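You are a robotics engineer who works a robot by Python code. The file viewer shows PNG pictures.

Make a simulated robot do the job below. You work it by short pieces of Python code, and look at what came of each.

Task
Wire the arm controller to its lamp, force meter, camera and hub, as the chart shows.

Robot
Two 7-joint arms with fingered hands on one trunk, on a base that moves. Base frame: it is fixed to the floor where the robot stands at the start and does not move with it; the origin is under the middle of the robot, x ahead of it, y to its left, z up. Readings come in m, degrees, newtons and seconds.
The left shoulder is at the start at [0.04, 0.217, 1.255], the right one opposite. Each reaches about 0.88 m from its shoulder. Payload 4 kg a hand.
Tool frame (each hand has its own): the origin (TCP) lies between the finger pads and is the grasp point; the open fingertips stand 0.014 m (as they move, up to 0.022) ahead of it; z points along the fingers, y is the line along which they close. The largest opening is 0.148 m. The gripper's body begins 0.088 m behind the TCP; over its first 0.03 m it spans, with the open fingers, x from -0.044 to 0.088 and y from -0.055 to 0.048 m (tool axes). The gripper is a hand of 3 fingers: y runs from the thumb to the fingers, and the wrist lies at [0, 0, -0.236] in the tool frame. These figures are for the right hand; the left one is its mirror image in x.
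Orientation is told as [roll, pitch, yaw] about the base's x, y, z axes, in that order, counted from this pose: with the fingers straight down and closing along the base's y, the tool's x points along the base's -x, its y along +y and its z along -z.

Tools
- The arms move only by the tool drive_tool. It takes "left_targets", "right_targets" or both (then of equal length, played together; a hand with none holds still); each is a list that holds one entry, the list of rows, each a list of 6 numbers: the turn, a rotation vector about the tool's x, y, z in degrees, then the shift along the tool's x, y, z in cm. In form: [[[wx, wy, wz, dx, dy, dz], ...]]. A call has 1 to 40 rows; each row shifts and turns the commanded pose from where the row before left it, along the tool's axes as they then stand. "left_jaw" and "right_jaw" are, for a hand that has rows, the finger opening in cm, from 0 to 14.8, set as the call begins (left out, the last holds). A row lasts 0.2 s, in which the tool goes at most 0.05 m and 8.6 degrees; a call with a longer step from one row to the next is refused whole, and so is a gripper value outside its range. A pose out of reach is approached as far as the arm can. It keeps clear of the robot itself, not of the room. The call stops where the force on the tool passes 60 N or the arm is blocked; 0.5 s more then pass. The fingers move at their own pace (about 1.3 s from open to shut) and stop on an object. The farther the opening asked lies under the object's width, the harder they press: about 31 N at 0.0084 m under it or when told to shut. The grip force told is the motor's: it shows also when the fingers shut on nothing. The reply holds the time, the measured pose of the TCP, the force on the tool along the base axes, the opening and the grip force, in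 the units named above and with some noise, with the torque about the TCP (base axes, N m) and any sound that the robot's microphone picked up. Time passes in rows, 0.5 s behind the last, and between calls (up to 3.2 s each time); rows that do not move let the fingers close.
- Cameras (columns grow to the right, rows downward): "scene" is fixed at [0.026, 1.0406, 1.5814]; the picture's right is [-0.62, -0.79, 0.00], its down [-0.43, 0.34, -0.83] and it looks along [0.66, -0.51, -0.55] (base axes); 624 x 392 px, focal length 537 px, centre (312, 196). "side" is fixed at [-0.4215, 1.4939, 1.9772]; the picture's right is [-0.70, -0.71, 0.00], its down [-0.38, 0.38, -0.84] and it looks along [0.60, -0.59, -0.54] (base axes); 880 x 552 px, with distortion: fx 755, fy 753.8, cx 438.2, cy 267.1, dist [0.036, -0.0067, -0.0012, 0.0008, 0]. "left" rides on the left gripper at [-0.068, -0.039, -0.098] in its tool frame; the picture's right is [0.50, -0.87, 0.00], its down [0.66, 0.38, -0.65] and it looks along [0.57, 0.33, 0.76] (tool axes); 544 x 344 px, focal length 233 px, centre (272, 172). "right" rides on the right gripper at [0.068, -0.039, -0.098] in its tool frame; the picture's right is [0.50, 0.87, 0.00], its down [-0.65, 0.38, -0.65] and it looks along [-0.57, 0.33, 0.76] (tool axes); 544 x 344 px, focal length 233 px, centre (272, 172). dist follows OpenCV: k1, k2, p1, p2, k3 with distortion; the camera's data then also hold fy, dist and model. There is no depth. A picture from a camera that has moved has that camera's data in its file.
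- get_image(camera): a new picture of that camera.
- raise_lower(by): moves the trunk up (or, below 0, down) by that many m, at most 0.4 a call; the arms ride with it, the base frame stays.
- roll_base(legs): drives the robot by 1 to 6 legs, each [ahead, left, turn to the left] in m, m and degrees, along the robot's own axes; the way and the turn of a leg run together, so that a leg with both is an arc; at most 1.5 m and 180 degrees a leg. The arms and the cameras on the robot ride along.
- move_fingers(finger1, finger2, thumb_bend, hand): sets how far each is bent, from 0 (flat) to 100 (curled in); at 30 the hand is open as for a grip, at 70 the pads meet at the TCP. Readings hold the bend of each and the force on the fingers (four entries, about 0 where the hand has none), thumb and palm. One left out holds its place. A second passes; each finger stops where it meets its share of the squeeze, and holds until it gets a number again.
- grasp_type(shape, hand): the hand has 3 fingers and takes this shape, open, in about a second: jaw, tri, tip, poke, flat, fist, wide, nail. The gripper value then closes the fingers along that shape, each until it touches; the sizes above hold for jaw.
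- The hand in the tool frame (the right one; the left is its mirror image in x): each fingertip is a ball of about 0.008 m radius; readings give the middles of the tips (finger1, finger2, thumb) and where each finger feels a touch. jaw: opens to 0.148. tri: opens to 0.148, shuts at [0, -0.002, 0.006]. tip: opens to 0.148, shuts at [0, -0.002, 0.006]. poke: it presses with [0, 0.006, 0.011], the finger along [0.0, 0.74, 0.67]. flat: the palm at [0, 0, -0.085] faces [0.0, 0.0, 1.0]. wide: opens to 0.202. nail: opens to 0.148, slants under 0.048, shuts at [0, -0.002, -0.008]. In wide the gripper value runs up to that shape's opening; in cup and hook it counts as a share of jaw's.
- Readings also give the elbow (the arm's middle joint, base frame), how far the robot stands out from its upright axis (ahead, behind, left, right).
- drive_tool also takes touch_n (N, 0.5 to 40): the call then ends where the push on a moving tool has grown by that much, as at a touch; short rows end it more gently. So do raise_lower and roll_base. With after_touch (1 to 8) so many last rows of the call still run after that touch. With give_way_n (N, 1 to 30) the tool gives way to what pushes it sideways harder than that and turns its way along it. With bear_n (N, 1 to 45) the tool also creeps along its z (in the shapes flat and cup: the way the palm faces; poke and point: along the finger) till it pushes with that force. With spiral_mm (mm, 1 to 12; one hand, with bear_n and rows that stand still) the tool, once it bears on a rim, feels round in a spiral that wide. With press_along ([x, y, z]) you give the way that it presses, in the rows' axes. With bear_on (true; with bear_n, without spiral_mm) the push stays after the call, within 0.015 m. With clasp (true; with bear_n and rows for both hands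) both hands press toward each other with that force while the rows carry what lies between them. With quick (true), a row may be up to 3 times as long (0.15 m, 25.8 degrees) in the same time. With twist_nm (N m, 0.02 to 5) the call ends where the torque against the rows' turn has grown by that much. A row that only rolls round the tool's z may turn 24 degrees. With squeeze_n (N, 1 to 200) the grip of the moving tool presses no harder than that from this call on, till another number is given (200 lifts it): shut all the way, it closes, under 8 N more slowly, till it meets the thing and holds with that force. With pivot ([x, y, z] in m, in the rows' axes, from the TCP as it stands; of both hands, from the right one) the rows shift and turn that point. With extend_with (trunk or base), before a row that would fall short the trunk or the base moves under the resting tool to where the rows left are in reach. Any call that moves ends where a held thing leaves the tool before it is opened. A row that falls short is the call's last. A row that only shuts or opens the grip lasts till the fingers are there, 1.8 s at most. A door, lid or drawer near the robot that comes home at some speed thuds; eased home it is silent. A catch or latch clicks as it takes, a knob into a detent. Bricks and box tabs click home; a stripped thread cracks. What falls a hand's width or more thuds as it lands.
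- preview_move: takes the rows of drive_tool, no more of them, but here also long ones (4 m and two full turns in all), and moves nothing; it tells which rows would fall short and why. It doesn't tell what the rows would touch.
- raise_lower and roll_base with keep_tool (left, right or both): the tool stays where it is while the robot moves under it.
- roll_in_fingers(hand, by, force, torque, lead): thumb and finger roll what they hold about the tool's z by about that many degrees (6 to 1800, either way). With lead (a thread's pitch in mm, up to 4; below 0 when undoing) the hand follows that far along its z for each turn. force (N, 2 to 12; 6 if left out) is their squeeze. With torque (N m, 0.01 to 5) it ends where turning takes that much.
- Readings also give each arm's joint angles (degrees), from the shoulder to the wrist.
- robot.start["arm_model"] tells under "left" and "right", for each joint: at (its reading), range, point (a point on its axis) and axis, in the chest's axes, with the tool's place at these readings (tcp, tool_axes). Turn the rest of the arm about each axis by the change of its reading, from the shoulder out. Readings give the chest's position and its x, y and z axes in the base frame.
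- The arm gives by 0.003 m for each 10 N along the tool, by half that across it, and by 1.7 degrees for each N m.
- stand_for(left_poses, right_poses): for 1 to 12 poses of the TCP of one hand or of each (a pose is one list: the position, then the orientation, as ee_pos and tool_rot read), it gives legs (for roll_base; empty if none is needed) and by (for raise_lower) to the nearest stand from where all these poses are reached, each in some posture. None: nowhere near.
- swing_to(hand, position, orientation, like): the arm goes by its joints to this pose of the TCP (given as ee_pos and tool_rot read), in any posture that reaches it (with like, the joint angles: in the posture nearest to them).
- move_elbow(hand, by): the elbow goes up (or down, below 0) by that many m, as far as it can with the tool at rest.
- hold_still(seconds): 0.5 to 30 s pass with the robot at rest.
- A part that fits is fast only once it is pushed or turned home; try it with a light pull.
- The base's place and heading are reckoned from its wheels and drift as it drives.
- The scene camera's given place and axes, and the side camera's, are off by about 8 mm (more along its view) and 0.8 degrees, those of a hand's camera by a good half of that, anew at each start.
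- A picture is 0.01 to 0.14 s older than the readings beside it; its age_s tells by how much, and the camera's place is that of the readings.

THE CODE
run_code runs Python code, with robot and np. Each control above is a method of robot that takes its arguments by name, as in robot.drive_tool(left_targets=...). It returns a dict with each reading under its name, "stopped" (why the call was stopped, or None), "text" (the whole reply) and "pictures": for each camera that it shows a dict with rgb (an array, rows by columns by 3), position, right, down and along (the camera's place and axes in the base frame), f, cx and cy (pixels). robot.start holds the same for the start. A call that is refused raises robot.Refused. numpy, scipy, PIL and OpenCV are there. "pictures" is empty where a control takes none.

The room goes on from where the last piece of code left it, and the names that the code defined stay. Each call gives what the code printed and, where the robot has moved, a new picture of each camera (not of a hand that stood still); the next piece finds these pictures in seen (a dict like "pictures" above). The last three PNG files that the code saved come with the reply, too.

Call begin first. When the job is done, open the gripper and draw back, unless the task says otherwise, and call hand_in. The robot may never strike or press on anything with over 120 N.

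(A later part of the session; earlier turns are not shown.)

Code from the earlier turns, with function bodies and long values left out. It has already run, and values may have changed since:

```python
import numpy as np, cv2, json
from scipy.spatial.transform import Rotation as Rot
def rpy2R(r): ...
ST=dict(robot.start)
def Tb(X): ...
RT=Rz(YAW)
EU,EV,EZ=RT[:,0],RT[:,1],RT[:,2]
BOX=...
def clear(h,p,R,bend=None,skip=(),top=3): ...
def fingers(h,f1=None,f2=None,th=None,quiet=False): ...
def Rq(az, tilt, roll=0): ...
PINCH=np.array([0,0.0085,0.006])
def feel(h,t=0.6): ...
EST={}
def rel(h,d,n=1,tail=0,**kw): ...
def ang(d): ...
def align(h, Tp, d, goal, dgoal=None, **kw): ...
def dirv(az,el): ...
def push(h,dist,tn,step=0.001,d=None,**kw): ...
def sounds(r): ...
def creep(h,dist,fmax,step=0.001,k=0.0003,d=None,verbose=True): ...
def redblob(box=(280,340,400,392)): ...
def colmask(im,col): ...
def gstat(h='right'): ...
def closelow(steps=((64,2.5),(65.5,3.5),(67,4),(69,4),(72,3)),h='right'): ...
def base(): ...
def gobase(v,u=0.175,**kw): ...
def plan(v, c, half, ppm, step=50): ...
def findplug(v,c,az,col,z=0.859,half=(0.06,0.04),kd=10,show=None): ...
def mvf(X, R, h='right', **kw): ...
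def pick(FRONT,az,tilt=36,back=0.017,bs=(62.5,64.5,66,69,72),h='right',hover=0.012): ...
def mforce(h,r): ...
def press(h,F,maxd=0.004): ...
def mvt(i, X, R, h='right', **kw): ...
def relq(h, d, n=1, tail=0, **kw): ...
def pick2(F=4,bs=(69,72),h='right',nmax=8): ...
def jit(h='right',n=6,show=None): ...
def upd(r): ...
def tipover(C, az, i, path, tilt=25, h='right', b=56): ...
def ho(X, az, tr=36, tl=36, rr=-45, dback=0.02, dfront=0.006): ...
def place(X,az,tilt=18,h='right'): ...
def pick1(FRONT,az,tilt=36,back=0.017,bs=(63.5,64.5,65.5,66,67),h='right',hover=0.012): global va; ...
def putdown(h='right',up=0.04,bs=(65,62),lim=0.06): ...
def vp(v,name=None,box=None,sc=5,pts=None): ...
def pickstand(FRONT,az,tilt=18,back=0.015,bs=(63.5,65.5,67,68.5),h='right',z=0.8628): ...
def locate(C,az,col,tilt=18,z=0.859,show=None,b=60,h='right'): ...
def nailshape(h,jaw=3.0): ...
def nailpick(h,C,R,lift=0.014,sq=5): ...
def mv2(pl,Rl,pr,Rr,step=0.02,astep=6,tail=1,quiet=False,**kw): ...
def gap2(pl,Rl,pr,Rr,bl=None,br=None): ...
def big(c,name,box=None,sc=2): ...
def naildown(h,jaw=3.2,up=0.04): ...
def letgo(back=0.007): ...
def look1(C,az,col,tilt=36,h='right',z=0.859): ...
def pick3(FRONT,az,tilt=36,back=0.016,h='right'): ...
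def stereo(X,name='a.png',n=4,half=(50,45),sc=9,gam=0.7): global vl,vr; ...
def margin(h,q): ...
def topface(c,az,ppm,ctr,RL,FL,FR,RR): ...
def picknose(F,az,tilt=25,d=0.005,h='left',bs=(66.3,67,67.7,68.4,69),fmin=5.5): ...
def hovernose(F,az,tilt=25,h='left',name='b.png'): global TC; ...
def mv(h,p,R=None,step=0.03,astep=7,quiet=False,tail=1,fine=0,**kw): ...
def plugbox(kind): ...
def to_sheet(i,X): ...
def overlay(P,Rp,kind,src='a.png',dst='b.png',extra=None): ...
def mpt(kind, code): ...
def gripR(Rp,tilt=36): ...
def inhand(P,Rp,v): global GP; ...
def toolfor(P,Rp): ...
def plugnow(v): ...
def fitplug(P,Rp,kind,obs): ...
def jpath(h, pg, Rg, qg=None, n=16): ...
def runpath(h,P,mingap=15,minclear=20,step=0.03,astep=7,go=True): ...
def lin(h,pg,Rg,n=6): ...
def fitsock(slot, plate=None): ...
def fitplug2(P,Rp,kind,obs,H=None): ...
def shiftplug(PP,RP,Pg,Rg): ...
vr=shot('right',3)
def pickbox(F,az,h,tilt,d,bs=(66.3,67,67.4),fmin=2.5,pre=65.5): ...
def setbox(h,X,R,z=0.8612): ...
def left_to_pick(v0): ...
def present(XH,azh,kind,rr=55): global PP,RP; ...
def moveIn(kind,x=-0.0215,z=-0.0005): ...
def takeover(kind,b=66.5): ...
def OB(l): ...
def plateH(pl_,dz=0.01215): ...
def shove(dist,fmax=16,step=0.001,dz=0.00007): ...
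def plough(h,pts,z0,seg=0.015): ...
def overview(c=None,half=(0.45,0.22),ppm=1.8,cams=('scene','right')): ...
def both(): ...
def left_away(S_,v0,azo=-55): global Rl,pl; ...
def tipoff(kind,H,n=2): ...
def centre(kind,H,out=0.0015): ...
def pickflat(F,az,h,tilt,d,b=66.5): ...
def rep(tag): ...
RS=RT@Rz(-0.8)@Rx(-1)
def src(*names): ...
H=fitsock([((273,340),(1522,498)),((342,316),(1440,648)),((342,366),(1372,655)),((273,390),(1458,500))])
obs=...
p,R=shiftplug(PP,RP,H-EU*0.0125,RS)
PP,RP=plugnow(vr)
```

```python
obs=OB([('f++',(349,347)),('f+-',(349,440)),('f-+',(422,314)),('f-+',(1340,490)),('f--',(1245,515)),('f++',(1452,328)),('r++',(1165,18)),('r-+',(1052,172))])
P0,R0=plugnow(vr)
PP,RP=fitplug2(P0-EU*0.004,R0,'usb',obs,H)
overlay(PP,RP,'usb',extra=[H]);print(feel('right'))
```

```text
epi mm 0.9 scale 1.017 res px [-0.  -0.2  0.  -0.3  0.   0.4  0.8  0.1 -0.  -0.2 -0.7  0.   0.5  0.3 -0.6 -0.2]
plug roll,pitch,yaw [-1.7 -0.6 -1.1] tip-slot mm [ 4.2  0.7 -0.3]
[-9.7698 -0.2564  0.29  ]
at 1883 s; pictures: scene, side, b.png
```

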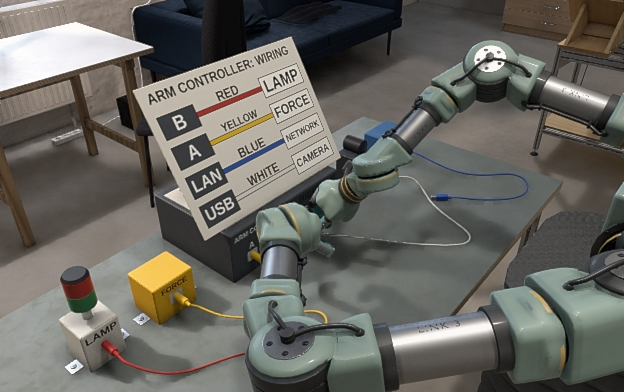

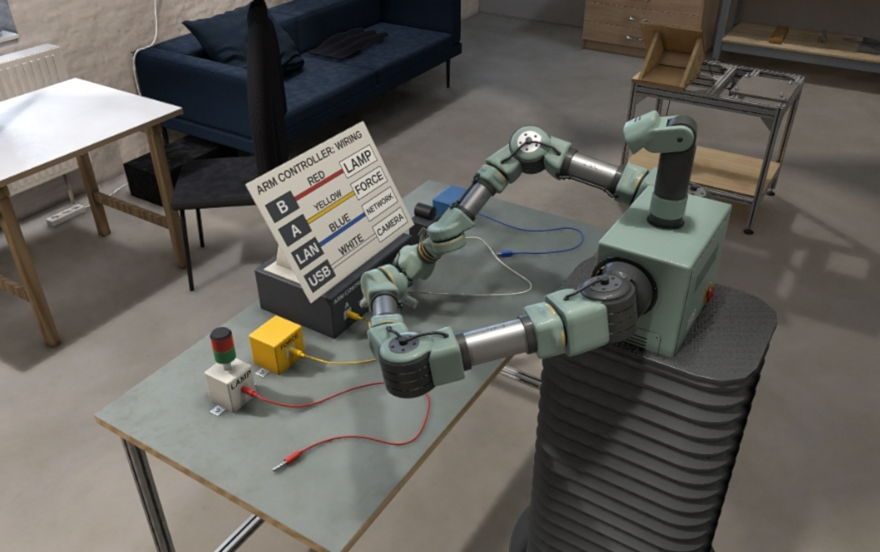

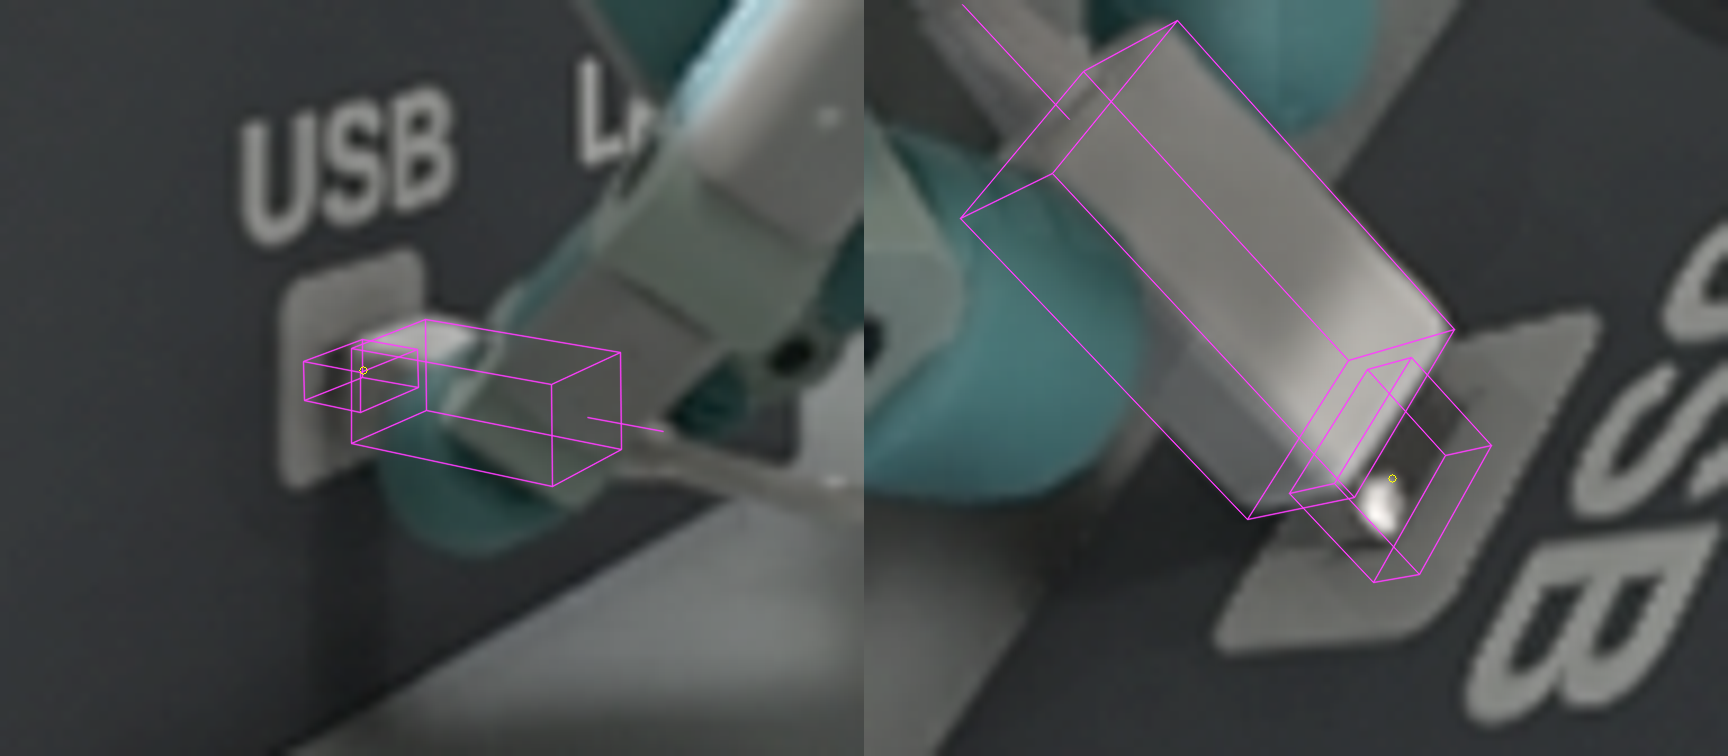

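```python
log=creep('right',0.005,12.0,k=0.0)
stereo(H-EU*0.010,half=(48,42),sc=9);print(tipoff('usb',H))
```

```text
1.0 [-10.6  -0.1   0.5] [12.6, 11.7] [-1.2 10.  10.7]  
2.0 [-10.7  -0.6   0.6] [12.8, 11.8] [-1.1 10.8 10. ]  
3.0 [-11.5  -0.5   0.6] [12.8, 11.7] [-1.1 10.8 10. ]  
4.0 [-12.1  -0.4   0.4] [12.7, 11.7] [-1.  11.4 10.6]  
[0.0122 0.0022 0.0008]
at 1887 s; pictures: scene, right, side, a.png
```

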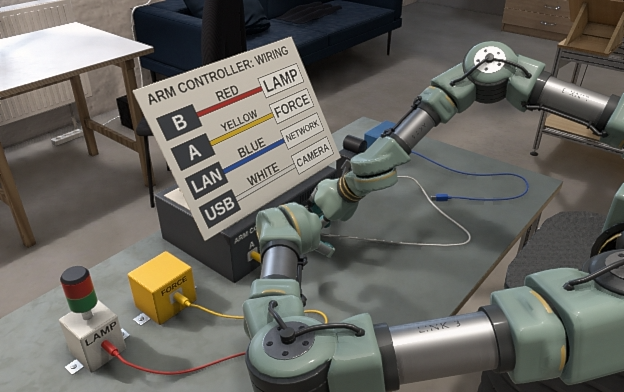

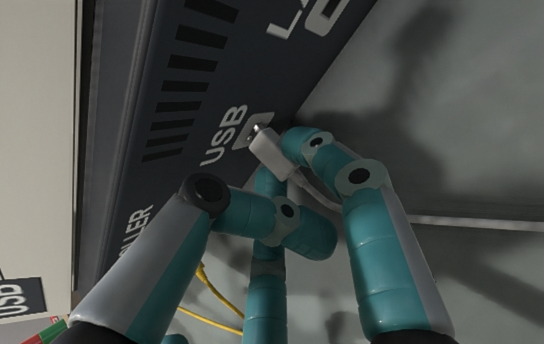

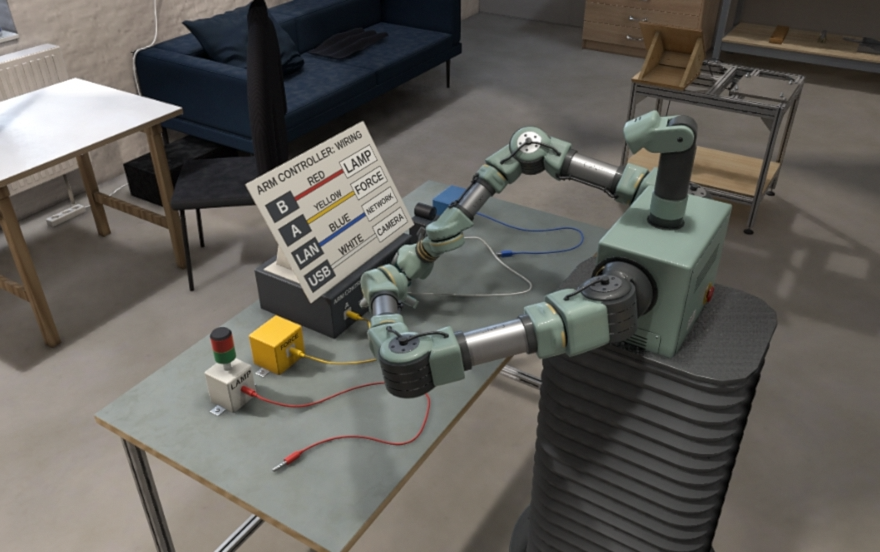

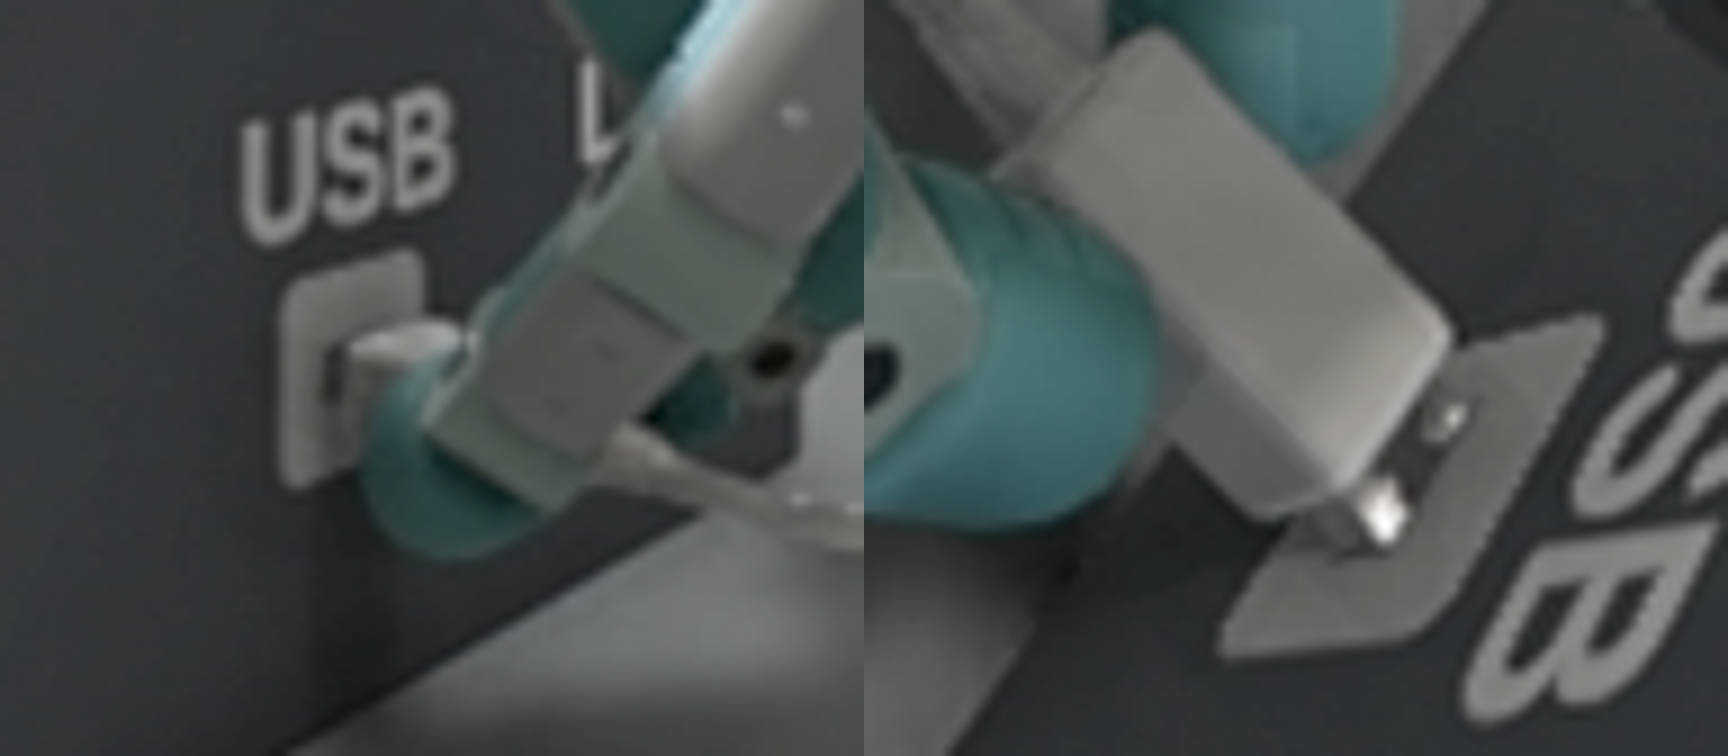

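```python
for i in range(16):
    r=rel('right',-EU*0.0012,1,tail=3);f=Tb(r['right_mean force']);print(i,f.round(1),ST['right_finger forces'][:2])
    if f[0]>-0.8: break
r=rel('right',EU*0.003,3,tail=3);print(Tb(r['right_mean force']).round(1))
stereo(H-EU*0.015,half=(48,42),sc=9);print(tipoff('usb',H))
```

```text
0 [-10.4  -0.8   0.7] [12.6, 11.5]
1 [-9.7 -0.7 -0. ] [12.6, 11.4]
2 [-8.2 -0.5  0.1] [11.7, 10.7]
3 [-7.1 -0.4 -0.3] [11.5, 10.6]
4 [-4. -0.  0.] [10.5, 10.3]
5 [-2.1 -0.3  0.1] [10.5, 10.2]
6 [-1.4  0.2  0.1] [10.2, 10.2]
7 [ 0.2  0.  -0.2] [10.2, 10.2]
[-3.6  0.1  0.2]
[0.0082 0.0008 0.0023]
at 1896 s; pictures: scene, right, side, a.png
```

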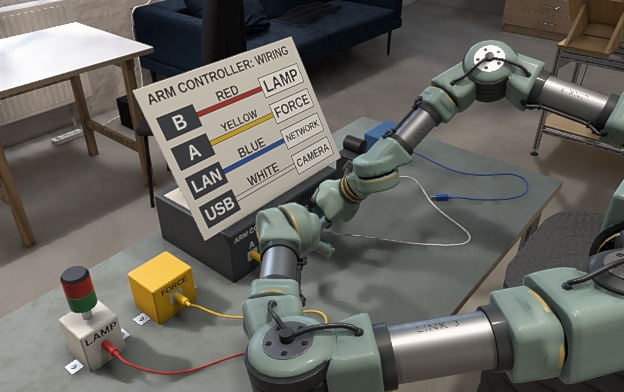

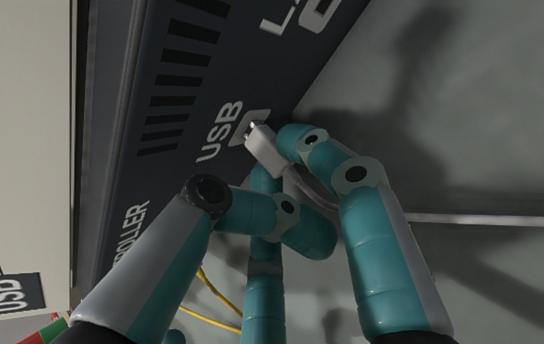

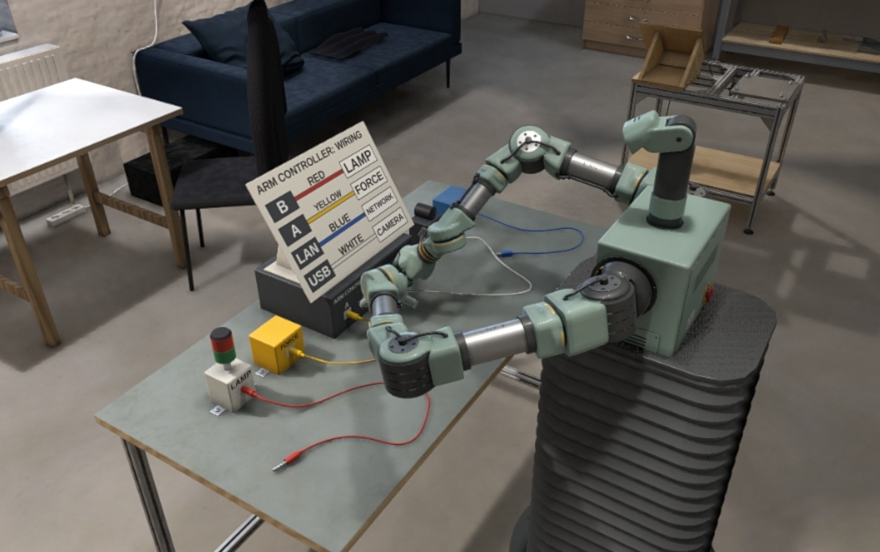

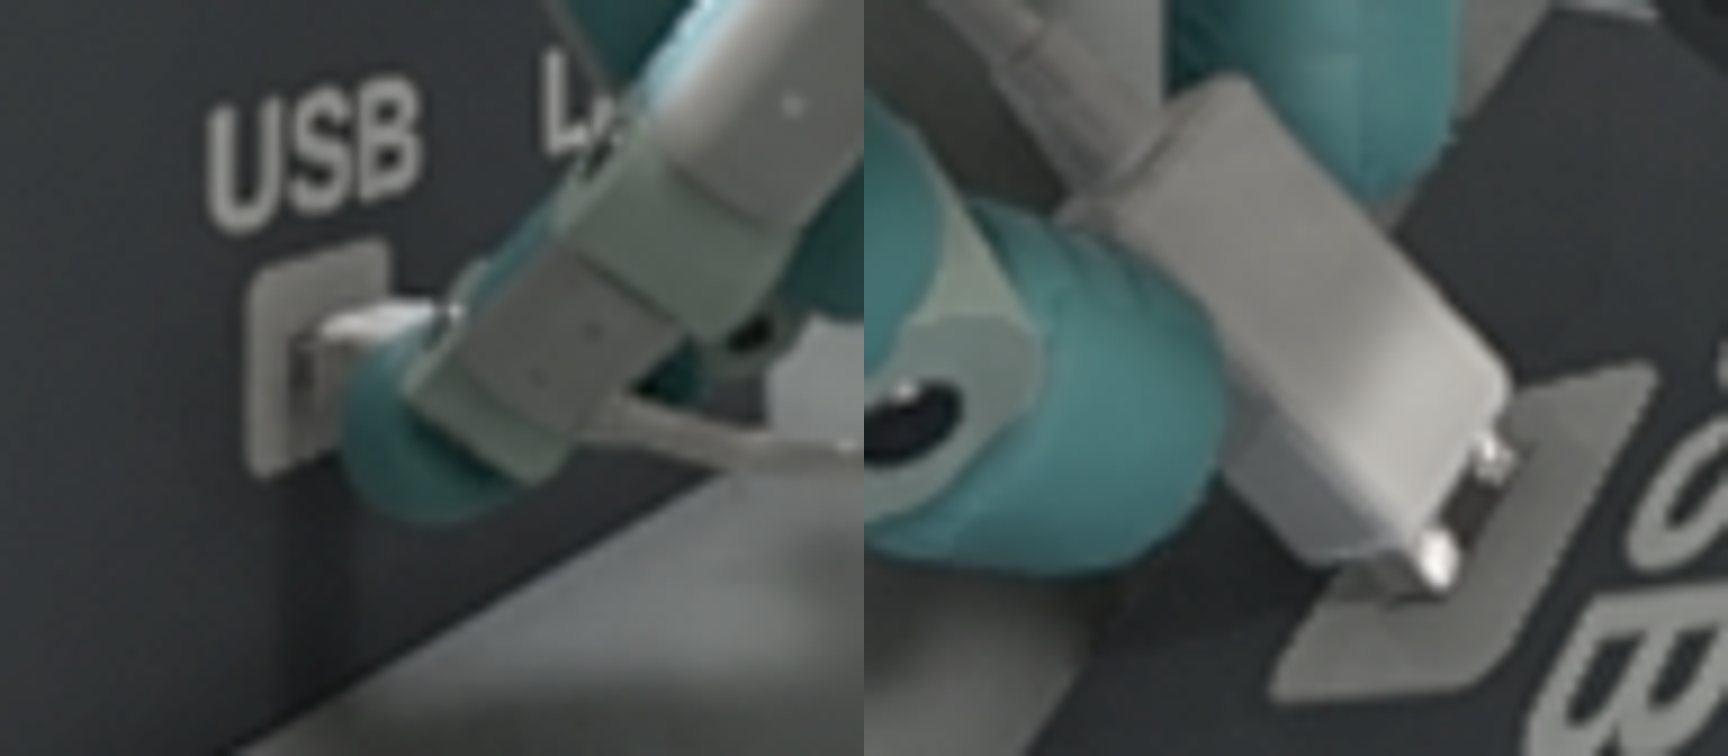

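```python
obs=OB([('f++',(317,330)),('f+-',(317,425)),('f-+',(388,298)),('f-+',(1402,548)),('f--',(1308,568)),('f++',(1512,385)),('r++',(1238,70)),('r-+',(1120,218))])
P0,R0=plugnow(vr)
PP,RP=fitplug2(P0-EU*0.004,R0,'usb',obs,H)
overlay(PP,RP,'usb',extra=[H])
```

```text
epi mm 0.3 scale 1.019 res px [-0.2 -0.1 -0.  -0.4  0.3  0.4  0.8 -0.2 -0.4 -0.1 -0.4  0.1  0.3  0.2 -0.4 -0. ]
plug roll,pitch,yaw [-1.9 -0.  -2.1] tip-slot mm [4.6 0.3 0.4]
at 1896 s; pictures: b.png
```

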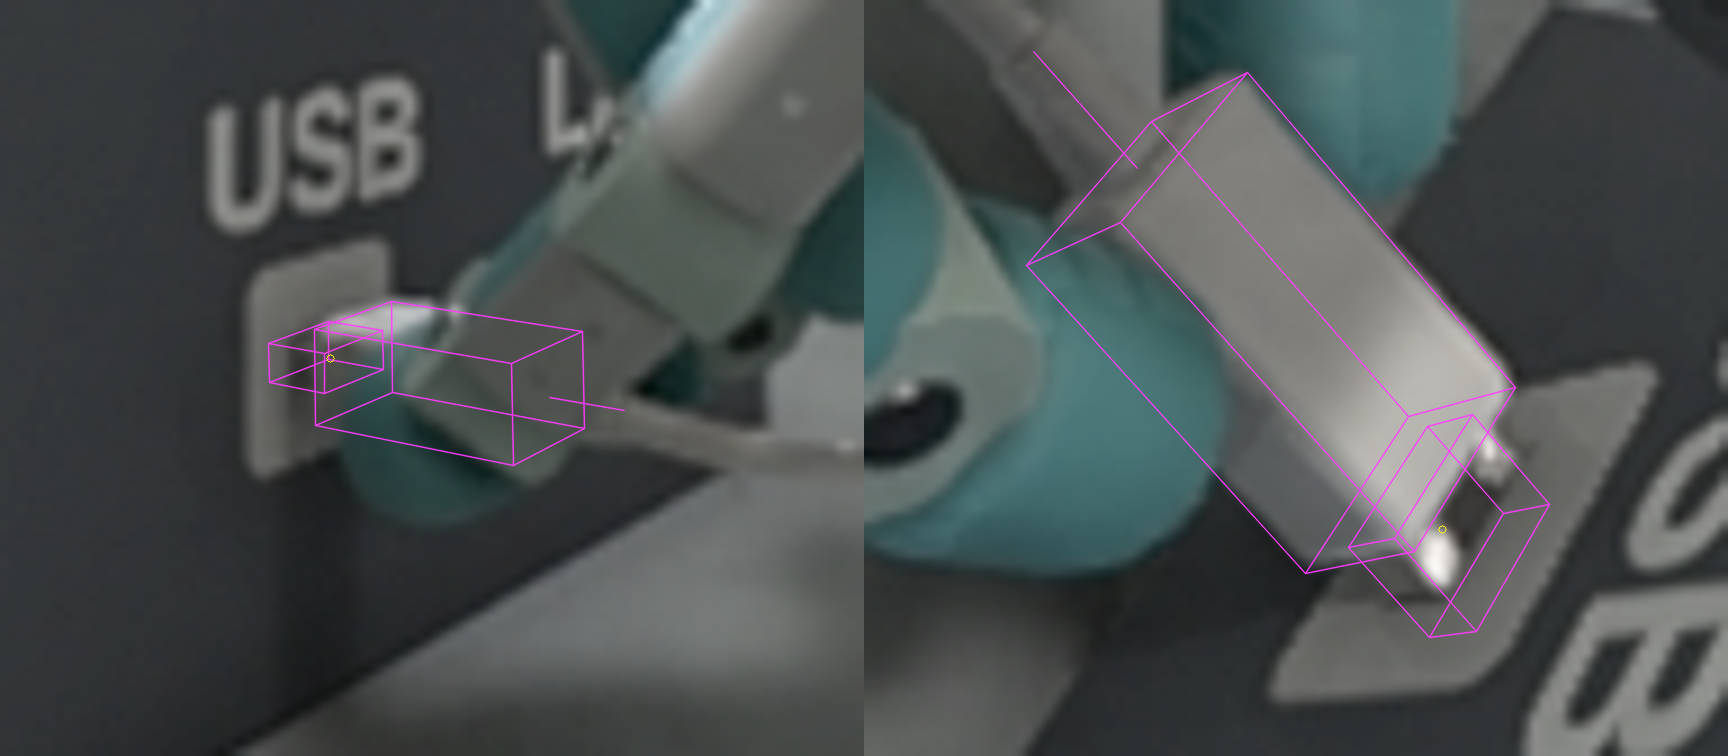

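```python
fingers('right',61,61)
mvf(H-EU*0.046-[0,0,0.002],Rq(-0.8,36,-1),'right',step=0.003,astep=1,tail=2,touch_n=2)
stereo(H-EU*0.025,half=(48,42),sc=9)
p,R=vr['tool'];print('pinch-H',Tb(p+R@PINCH-H))
```

```text
right bend [61.0, 61.0, 99.0] ff [0.0, 0.1, 0.1, 0.0, 0.1, 0.0] tips [[20.7, 12.2, 6.6], [-21.0, 12.5, 6.6], [-0.6, 28.2, -38.3]] F [0.1, 0.6, -0.1] None
right t 1907.5 uvz [0.8667 0.2656 0.9067] F [-4.4 -1.1  1.6] err mm [ 7.5 -0.7 12.7] deg [-98.3 -39.1 -84.3] stop stopped in row 5 (right hand): the force on the tool changed by as much as was asked; the commanded pose now lies on the row's line, as far along as the tool got
pinch-H [-0.0325  0.0054  0.0019]
at 1907 s; pictures: scene, right, side, a.png
```

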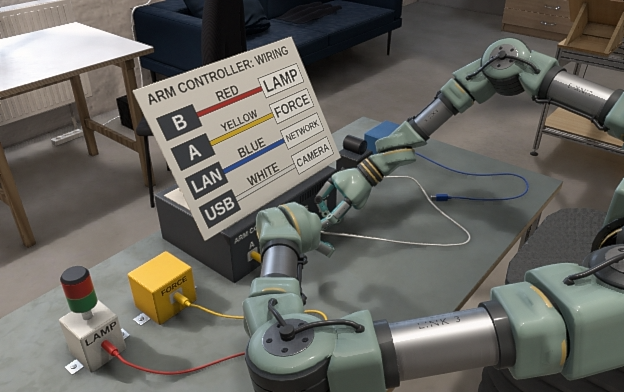

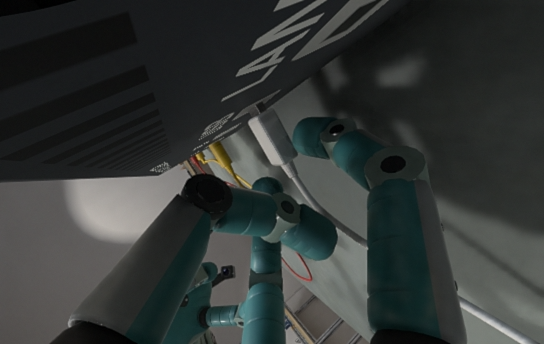

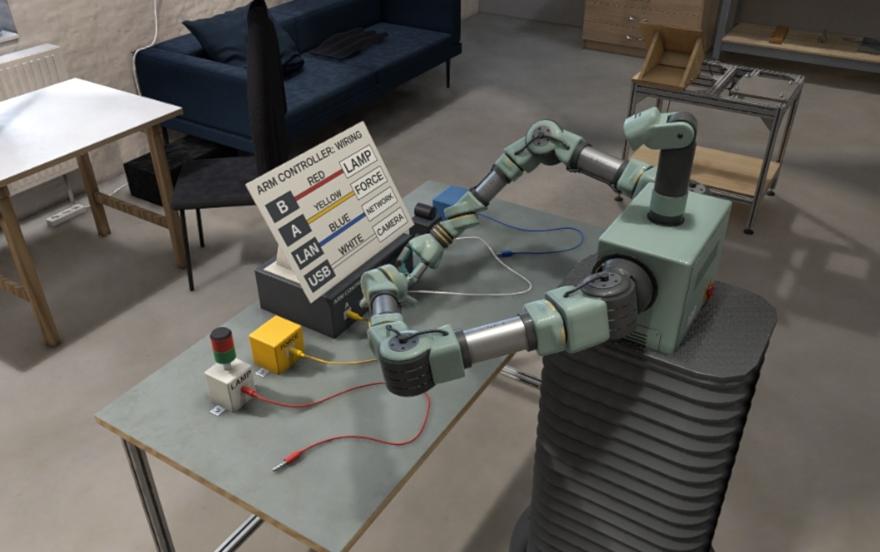

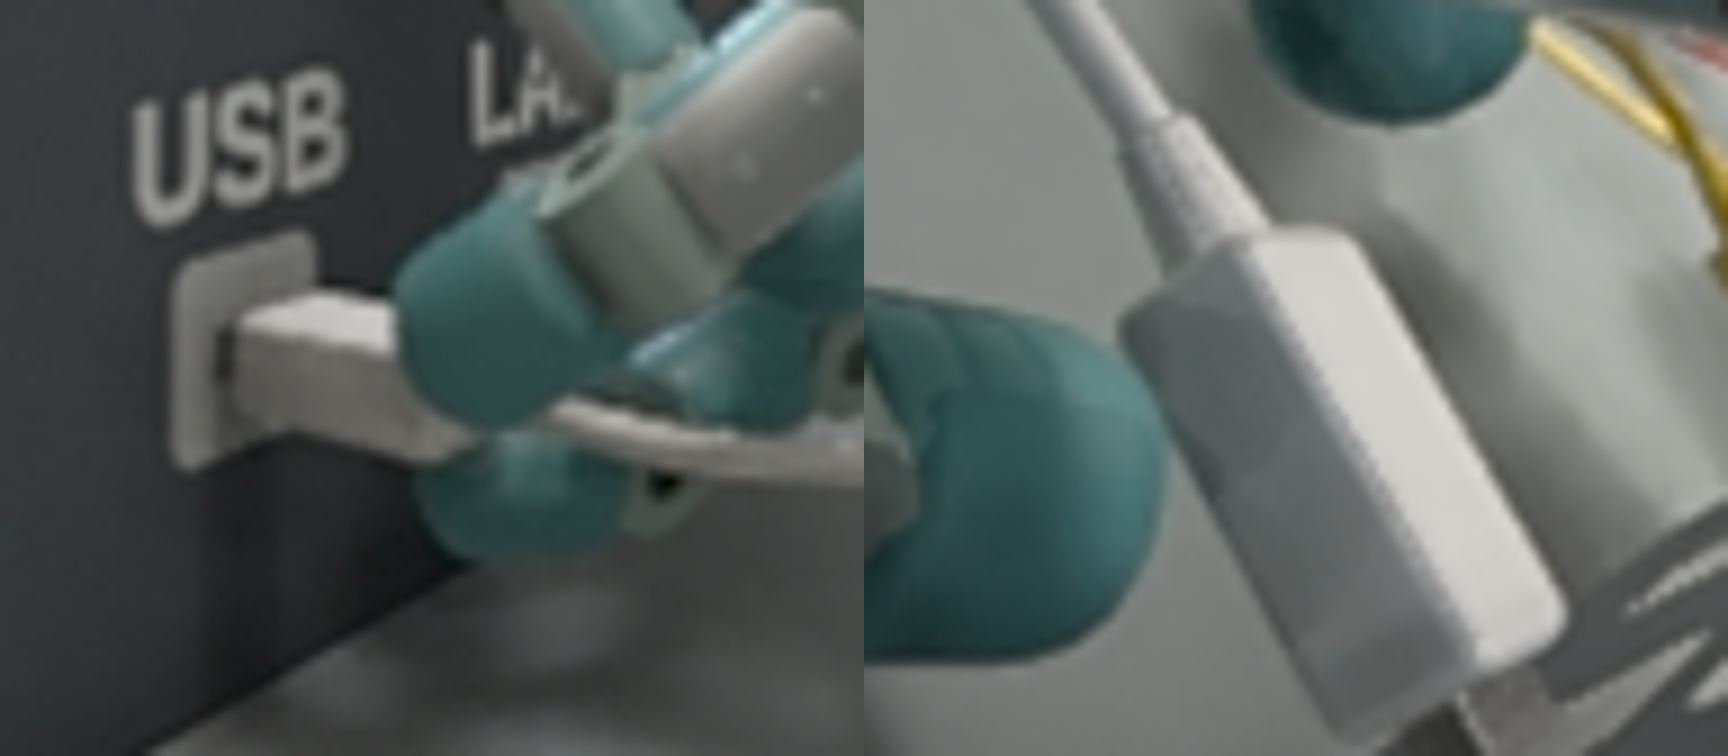

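```python
import types
def uses(name):
    out=[]
    for k,f in list(globals().items()):
        if isinstance(f,types.FunctionType):
            def names(c):
                s=set(c.co_names)
                for x in c.co_consts:
                    if isinstance(x,types.CodeType): s|=names(x)
                return s
            if name in names(f.__code__): out.append(k)
    return out
for n in ['R0','P0','obs','log','f','r','i','p','R','src','H','PP','RP']: print(n,uses(n))
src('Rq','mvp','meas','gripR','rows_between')
print(ST['right_tool_rot'],ST['right_ee_pos'])
```

```text
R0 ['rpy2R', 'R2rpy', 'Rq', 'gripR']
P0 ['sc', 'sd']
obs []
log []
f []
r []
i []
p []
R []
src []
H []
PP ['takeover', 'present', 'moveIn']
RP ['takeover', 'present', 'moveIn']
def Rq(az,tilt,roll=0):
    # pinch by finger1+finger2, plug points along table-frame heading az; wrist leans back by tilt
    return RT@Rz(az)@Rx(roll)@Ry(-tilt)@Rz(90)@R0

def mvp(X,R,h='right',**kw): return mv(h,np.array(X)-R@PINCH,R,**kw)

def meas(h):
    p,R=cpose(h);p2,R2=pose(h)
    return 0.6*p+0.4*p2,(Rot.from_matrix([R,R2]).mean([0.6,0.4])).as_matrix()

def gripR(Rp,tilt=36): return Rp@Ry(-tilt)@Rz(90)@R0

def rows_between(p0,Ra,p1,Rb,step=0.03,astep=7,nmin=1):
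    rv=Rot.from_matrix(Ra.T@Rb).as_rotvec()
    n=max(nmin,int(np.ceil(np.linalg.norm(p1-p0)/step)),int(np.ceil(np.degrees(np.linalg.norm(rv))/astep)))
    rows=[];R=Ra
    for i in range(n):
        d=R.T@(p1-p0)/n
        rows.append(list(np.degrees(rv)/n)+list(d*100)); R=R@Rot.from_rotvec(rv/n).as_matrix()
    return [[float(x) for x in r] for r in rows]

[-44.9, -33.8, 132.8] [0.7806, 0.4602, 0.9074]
at 1907 s; pictures: none, as the robot has not moved
```

```python
R0=np.diag([-1.,1.,-1.])
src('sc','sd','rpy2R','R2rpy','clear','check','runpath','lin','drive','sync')
print(EST['right'][0],Tb(EST['right'][0]));
Rc=EST['right'][1];print(np.degrees(Rot.from_matrix(Rc@rpy2R(ST['right_tool_rot']).T).as_rotvec()))
print('turn from nominal',np.degrees(Rot.from_matrix(RT.T@Rc@Rq(-0.8,36,-1).T@RT).as_rotvec()))
print(BOX)
```

```text
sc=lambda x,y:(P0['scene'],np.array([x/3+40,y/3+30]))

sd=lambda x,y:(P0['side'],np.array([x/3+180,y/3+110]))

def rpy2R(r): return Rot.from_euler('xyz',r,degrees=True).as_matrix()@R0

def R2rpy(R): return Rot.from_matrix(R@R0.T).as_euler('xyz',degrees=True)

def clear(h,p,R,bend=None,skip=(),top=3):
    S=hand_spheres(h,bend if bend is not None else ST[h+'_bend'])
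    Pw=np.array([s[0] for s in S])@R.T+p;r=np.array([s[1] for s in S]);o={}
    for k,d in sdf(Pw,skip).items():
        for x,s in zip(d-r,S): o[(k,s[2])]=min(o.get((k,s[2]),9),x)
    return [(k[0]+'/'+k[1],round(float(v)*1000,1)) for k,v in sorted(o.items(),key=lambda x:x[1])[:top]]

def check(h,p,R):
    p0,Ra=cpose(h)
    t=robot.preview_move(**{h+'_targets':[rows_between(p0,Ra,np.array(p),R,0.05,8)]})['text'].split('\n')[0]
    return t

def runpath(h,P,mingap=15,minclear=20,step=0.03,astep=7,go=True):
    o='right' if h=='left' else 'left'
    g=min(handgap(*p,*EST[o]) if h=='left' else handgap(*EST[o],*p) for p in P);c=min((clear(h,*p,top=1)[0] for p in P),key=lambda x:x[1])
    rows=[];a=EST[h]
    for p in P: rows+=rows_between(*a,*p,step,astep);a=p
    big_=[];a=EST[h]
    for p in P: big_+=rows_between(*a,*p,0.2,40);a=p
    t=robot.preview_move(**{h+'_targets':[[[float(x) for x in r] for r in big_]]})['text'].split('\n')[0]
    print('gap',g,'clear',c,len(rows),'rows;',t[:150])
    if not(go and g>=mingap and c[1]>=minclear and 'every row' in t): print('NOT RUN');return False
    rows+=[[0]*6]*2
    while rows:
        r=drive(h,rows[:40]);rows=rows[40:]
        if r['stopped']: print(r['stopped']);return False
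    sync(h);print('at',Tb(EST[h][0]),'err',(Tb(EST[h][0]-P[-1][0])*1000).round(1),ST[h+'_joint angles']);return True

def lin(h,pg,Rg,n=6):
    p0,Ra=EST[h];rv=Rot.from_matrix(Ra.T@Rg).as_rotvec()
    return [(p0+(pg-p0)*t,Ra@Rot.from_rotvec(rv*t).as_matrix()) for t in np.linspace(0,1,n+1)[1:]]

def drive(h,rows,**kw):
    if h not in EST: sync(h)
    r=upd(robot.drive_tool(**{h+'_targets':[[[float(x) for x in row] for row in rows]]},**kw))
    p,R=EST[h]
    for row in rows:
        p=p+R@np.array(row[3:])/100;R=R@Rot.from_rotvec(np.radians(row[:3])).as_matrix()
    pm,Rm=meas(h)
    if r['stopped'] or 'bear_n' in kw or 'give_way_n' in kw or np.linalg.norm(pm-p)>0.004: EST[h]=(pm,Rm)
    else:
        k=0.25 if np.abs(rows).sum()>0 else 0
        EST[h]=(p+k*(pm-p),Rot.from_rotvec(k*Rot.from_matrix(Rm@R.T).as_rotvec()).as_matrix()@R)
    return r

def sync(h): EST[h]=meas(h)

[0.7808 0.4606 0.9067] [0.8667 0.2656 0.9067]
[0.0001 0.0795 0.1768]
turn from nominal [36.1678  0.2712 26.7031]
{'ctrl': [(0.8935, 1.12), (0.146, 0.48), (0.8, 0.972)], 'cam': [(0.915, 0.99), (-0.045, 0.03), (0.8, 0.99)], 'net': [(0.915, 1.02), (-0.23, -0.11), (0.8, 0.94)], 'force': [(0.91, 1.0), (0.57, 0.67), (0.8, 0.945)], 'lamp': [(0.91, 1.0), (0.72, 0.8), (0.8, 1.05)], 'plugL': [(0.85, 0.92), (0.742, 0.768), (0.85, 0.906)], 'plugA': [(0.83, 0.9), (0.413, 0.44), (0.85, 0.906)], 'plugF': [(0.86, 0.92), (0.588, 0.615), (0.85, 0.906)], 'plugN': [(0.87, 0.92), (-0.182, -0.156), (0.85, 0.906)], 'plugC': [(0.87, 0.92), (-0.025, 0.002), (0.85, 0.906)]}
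at 1907 s; pictures: none, as the robot has not moved
```

```python
P0=robot.start['pictures']
Rg=Rq(-0.8,36,-1);pg=H-EU*0.034-Rg@PINCH
print('goal',Tb(pg),'now',Tb(EST['right'][0]),clear('right',*EST['right']),clear('right',pg,Rg))
Pth=lin('right',pg,Rg,n=10)
mv('right',*Pth[0],step=0.003,astep=1.5,tail=2)
mv('right',*Pth[-1],step=0.003,astep=2,tail=2,touch_n=2.5)
stereo(H-EU*0.025,half=(48,42),sc=9)
p,R=vr['tool'];print('pinch-H',Tb(p+R@PINCH-H))
```

```text
goal [0.8644 0.2646 0.9057] now [0.8667 0.2656 0.9067] [('ctrl/cam', -11.7), ('chart/cam', 5.7), ('ctrl/th', 11.6)] [('ctrl/th', 21.4), ('ctrl/f2', 27.3), ('ctrl/f1', 27.9)]
right t 1908.9 uvz [0.8669 0.2649 0.9057] F [-0.6  0.8 -0.3] err mm [ 0.4 -0.6 -0.9] deg [0.7 0.2 0.7] stop None
right t 1914.3 uvz [0.8664 0.2661 0.9045] F [-0.7 -0.5 -0.2] err mm [ 2.   1.5 -1.3] deg [0.4 0.4 0.5] stop None
pinch-H [-0.0313  0.0014 -0.0013]
at 1914 s; pictures: scene, right, side, a.png
```

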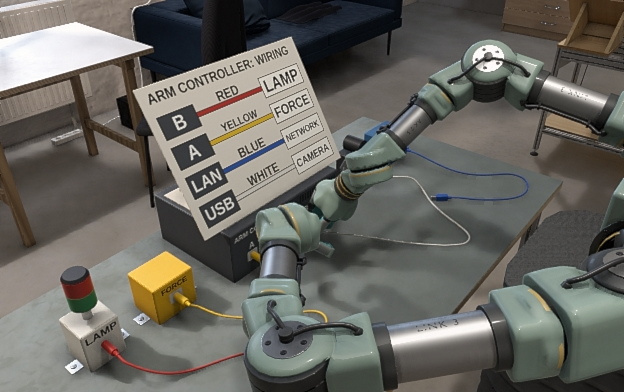

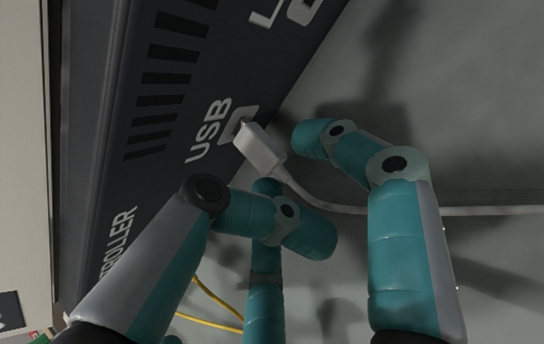

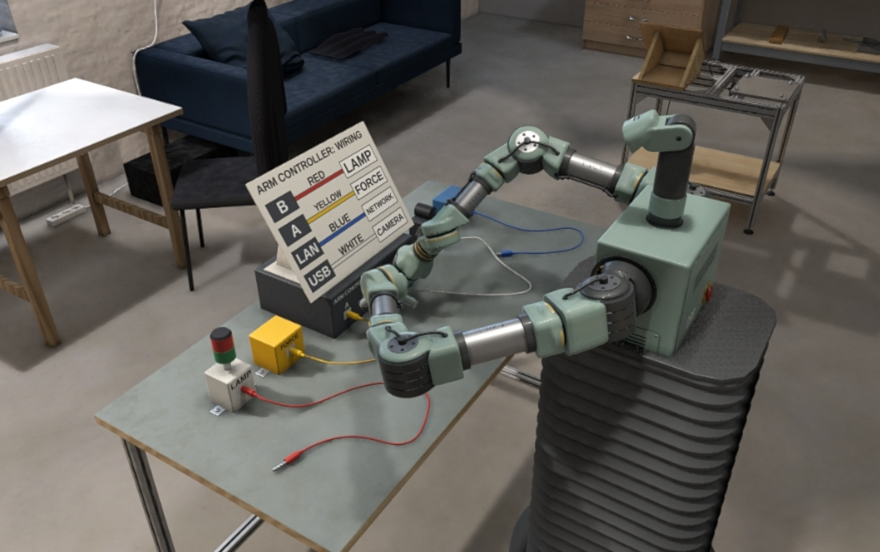

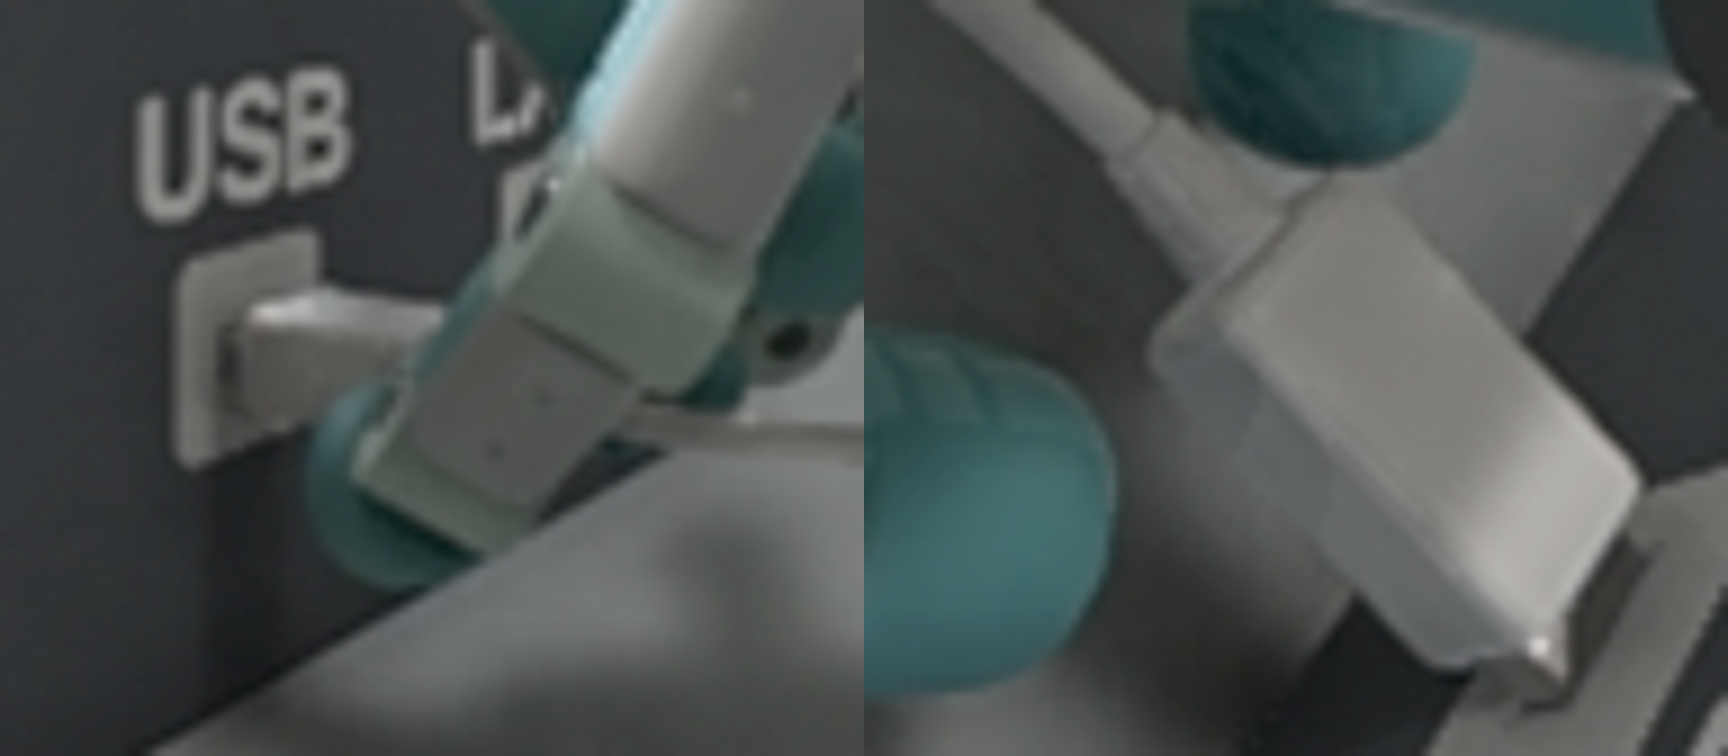

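```python
mvf(H-EU*0.046-[0,0,0.002],Rq(-0.8,36,-1),'right',step=0.003,astep=1,tail=2,touch_n=2)
stereo(H-EU*0.025,half=(48,42),sc=9)
p,R=vr['tool'];print('pinch-H',Tb(p+R@PINCH-H))
```

```text
right t 1916.0 uvz [0.8539 0.2656 0.9025] F [ 0.8 -0.1 -0.6] err mm [ 1.5  1.  -1.3] deg [0.4 0.4 0.5] stop None
pinch-H [-0.0439  0.001  -0.003 ]
at 1916 s; pictures: scene, right, side, a.png
```

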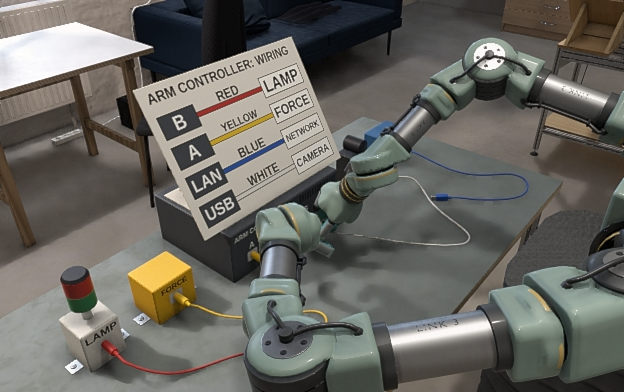

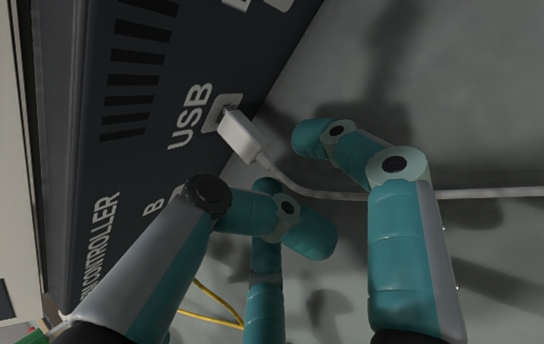

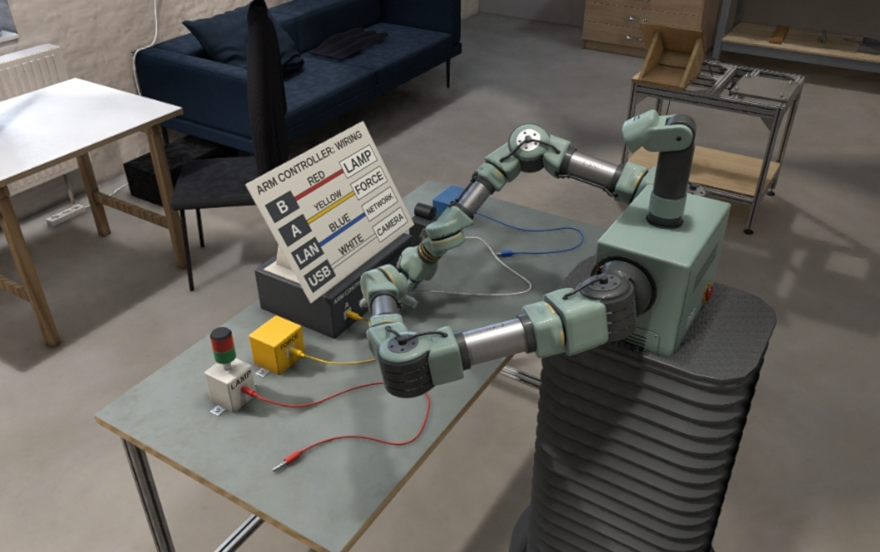

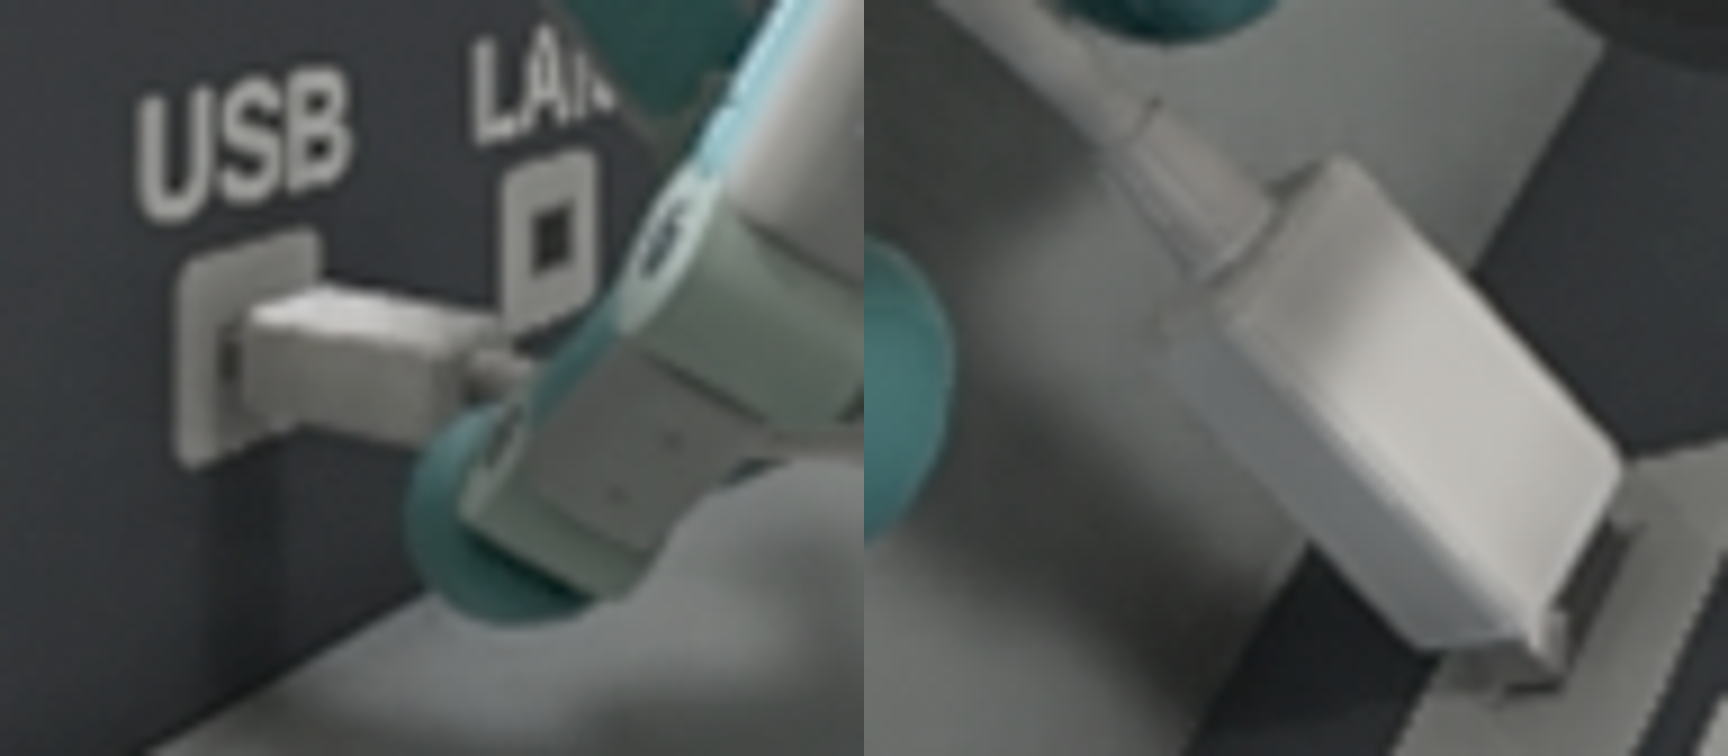

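```python
obs=OB([('f++',(243,318)),('f+-',(243,412)),('f-+',(318,286)),('r++',(435,350)),('r-+',(503,320)),('f-+',(1528,630)),('f--',(1420,650)),('f++',(1628,468)),('r++',(1345,152)),('r-+',(1222,312)),('r--',(1150,350))])
PP,RP=fitplug2(H-EU*0.004,RS,'usb',obs,H)
overlay(PP,RP,'usb',extra=[H])
p,R=vr['tool'];print('pinch in plug frame mm',(RP.T@(p+R@PINCH-PP)*1000).round(1))
```

```text
epi mm 0.4 scale 1.000 res px [-0.  -0.3 -0.  -0.6  0.1  0.6 -0.3  0.   0.2  0.3  0.2  0.3  0.3 -0.1 -0.3 -0.4  0.2  0.6  0.9 -0.1 -1.3 -0.2]
plug roll,pitch,yaw [-0.6 -0.1 -3.7] tip-slot mm [4.2 1.2 0.9]
pinch in plug frame mm [-39.3  -3.2  -3.9]
at 1916 s; pictures: b.png
```

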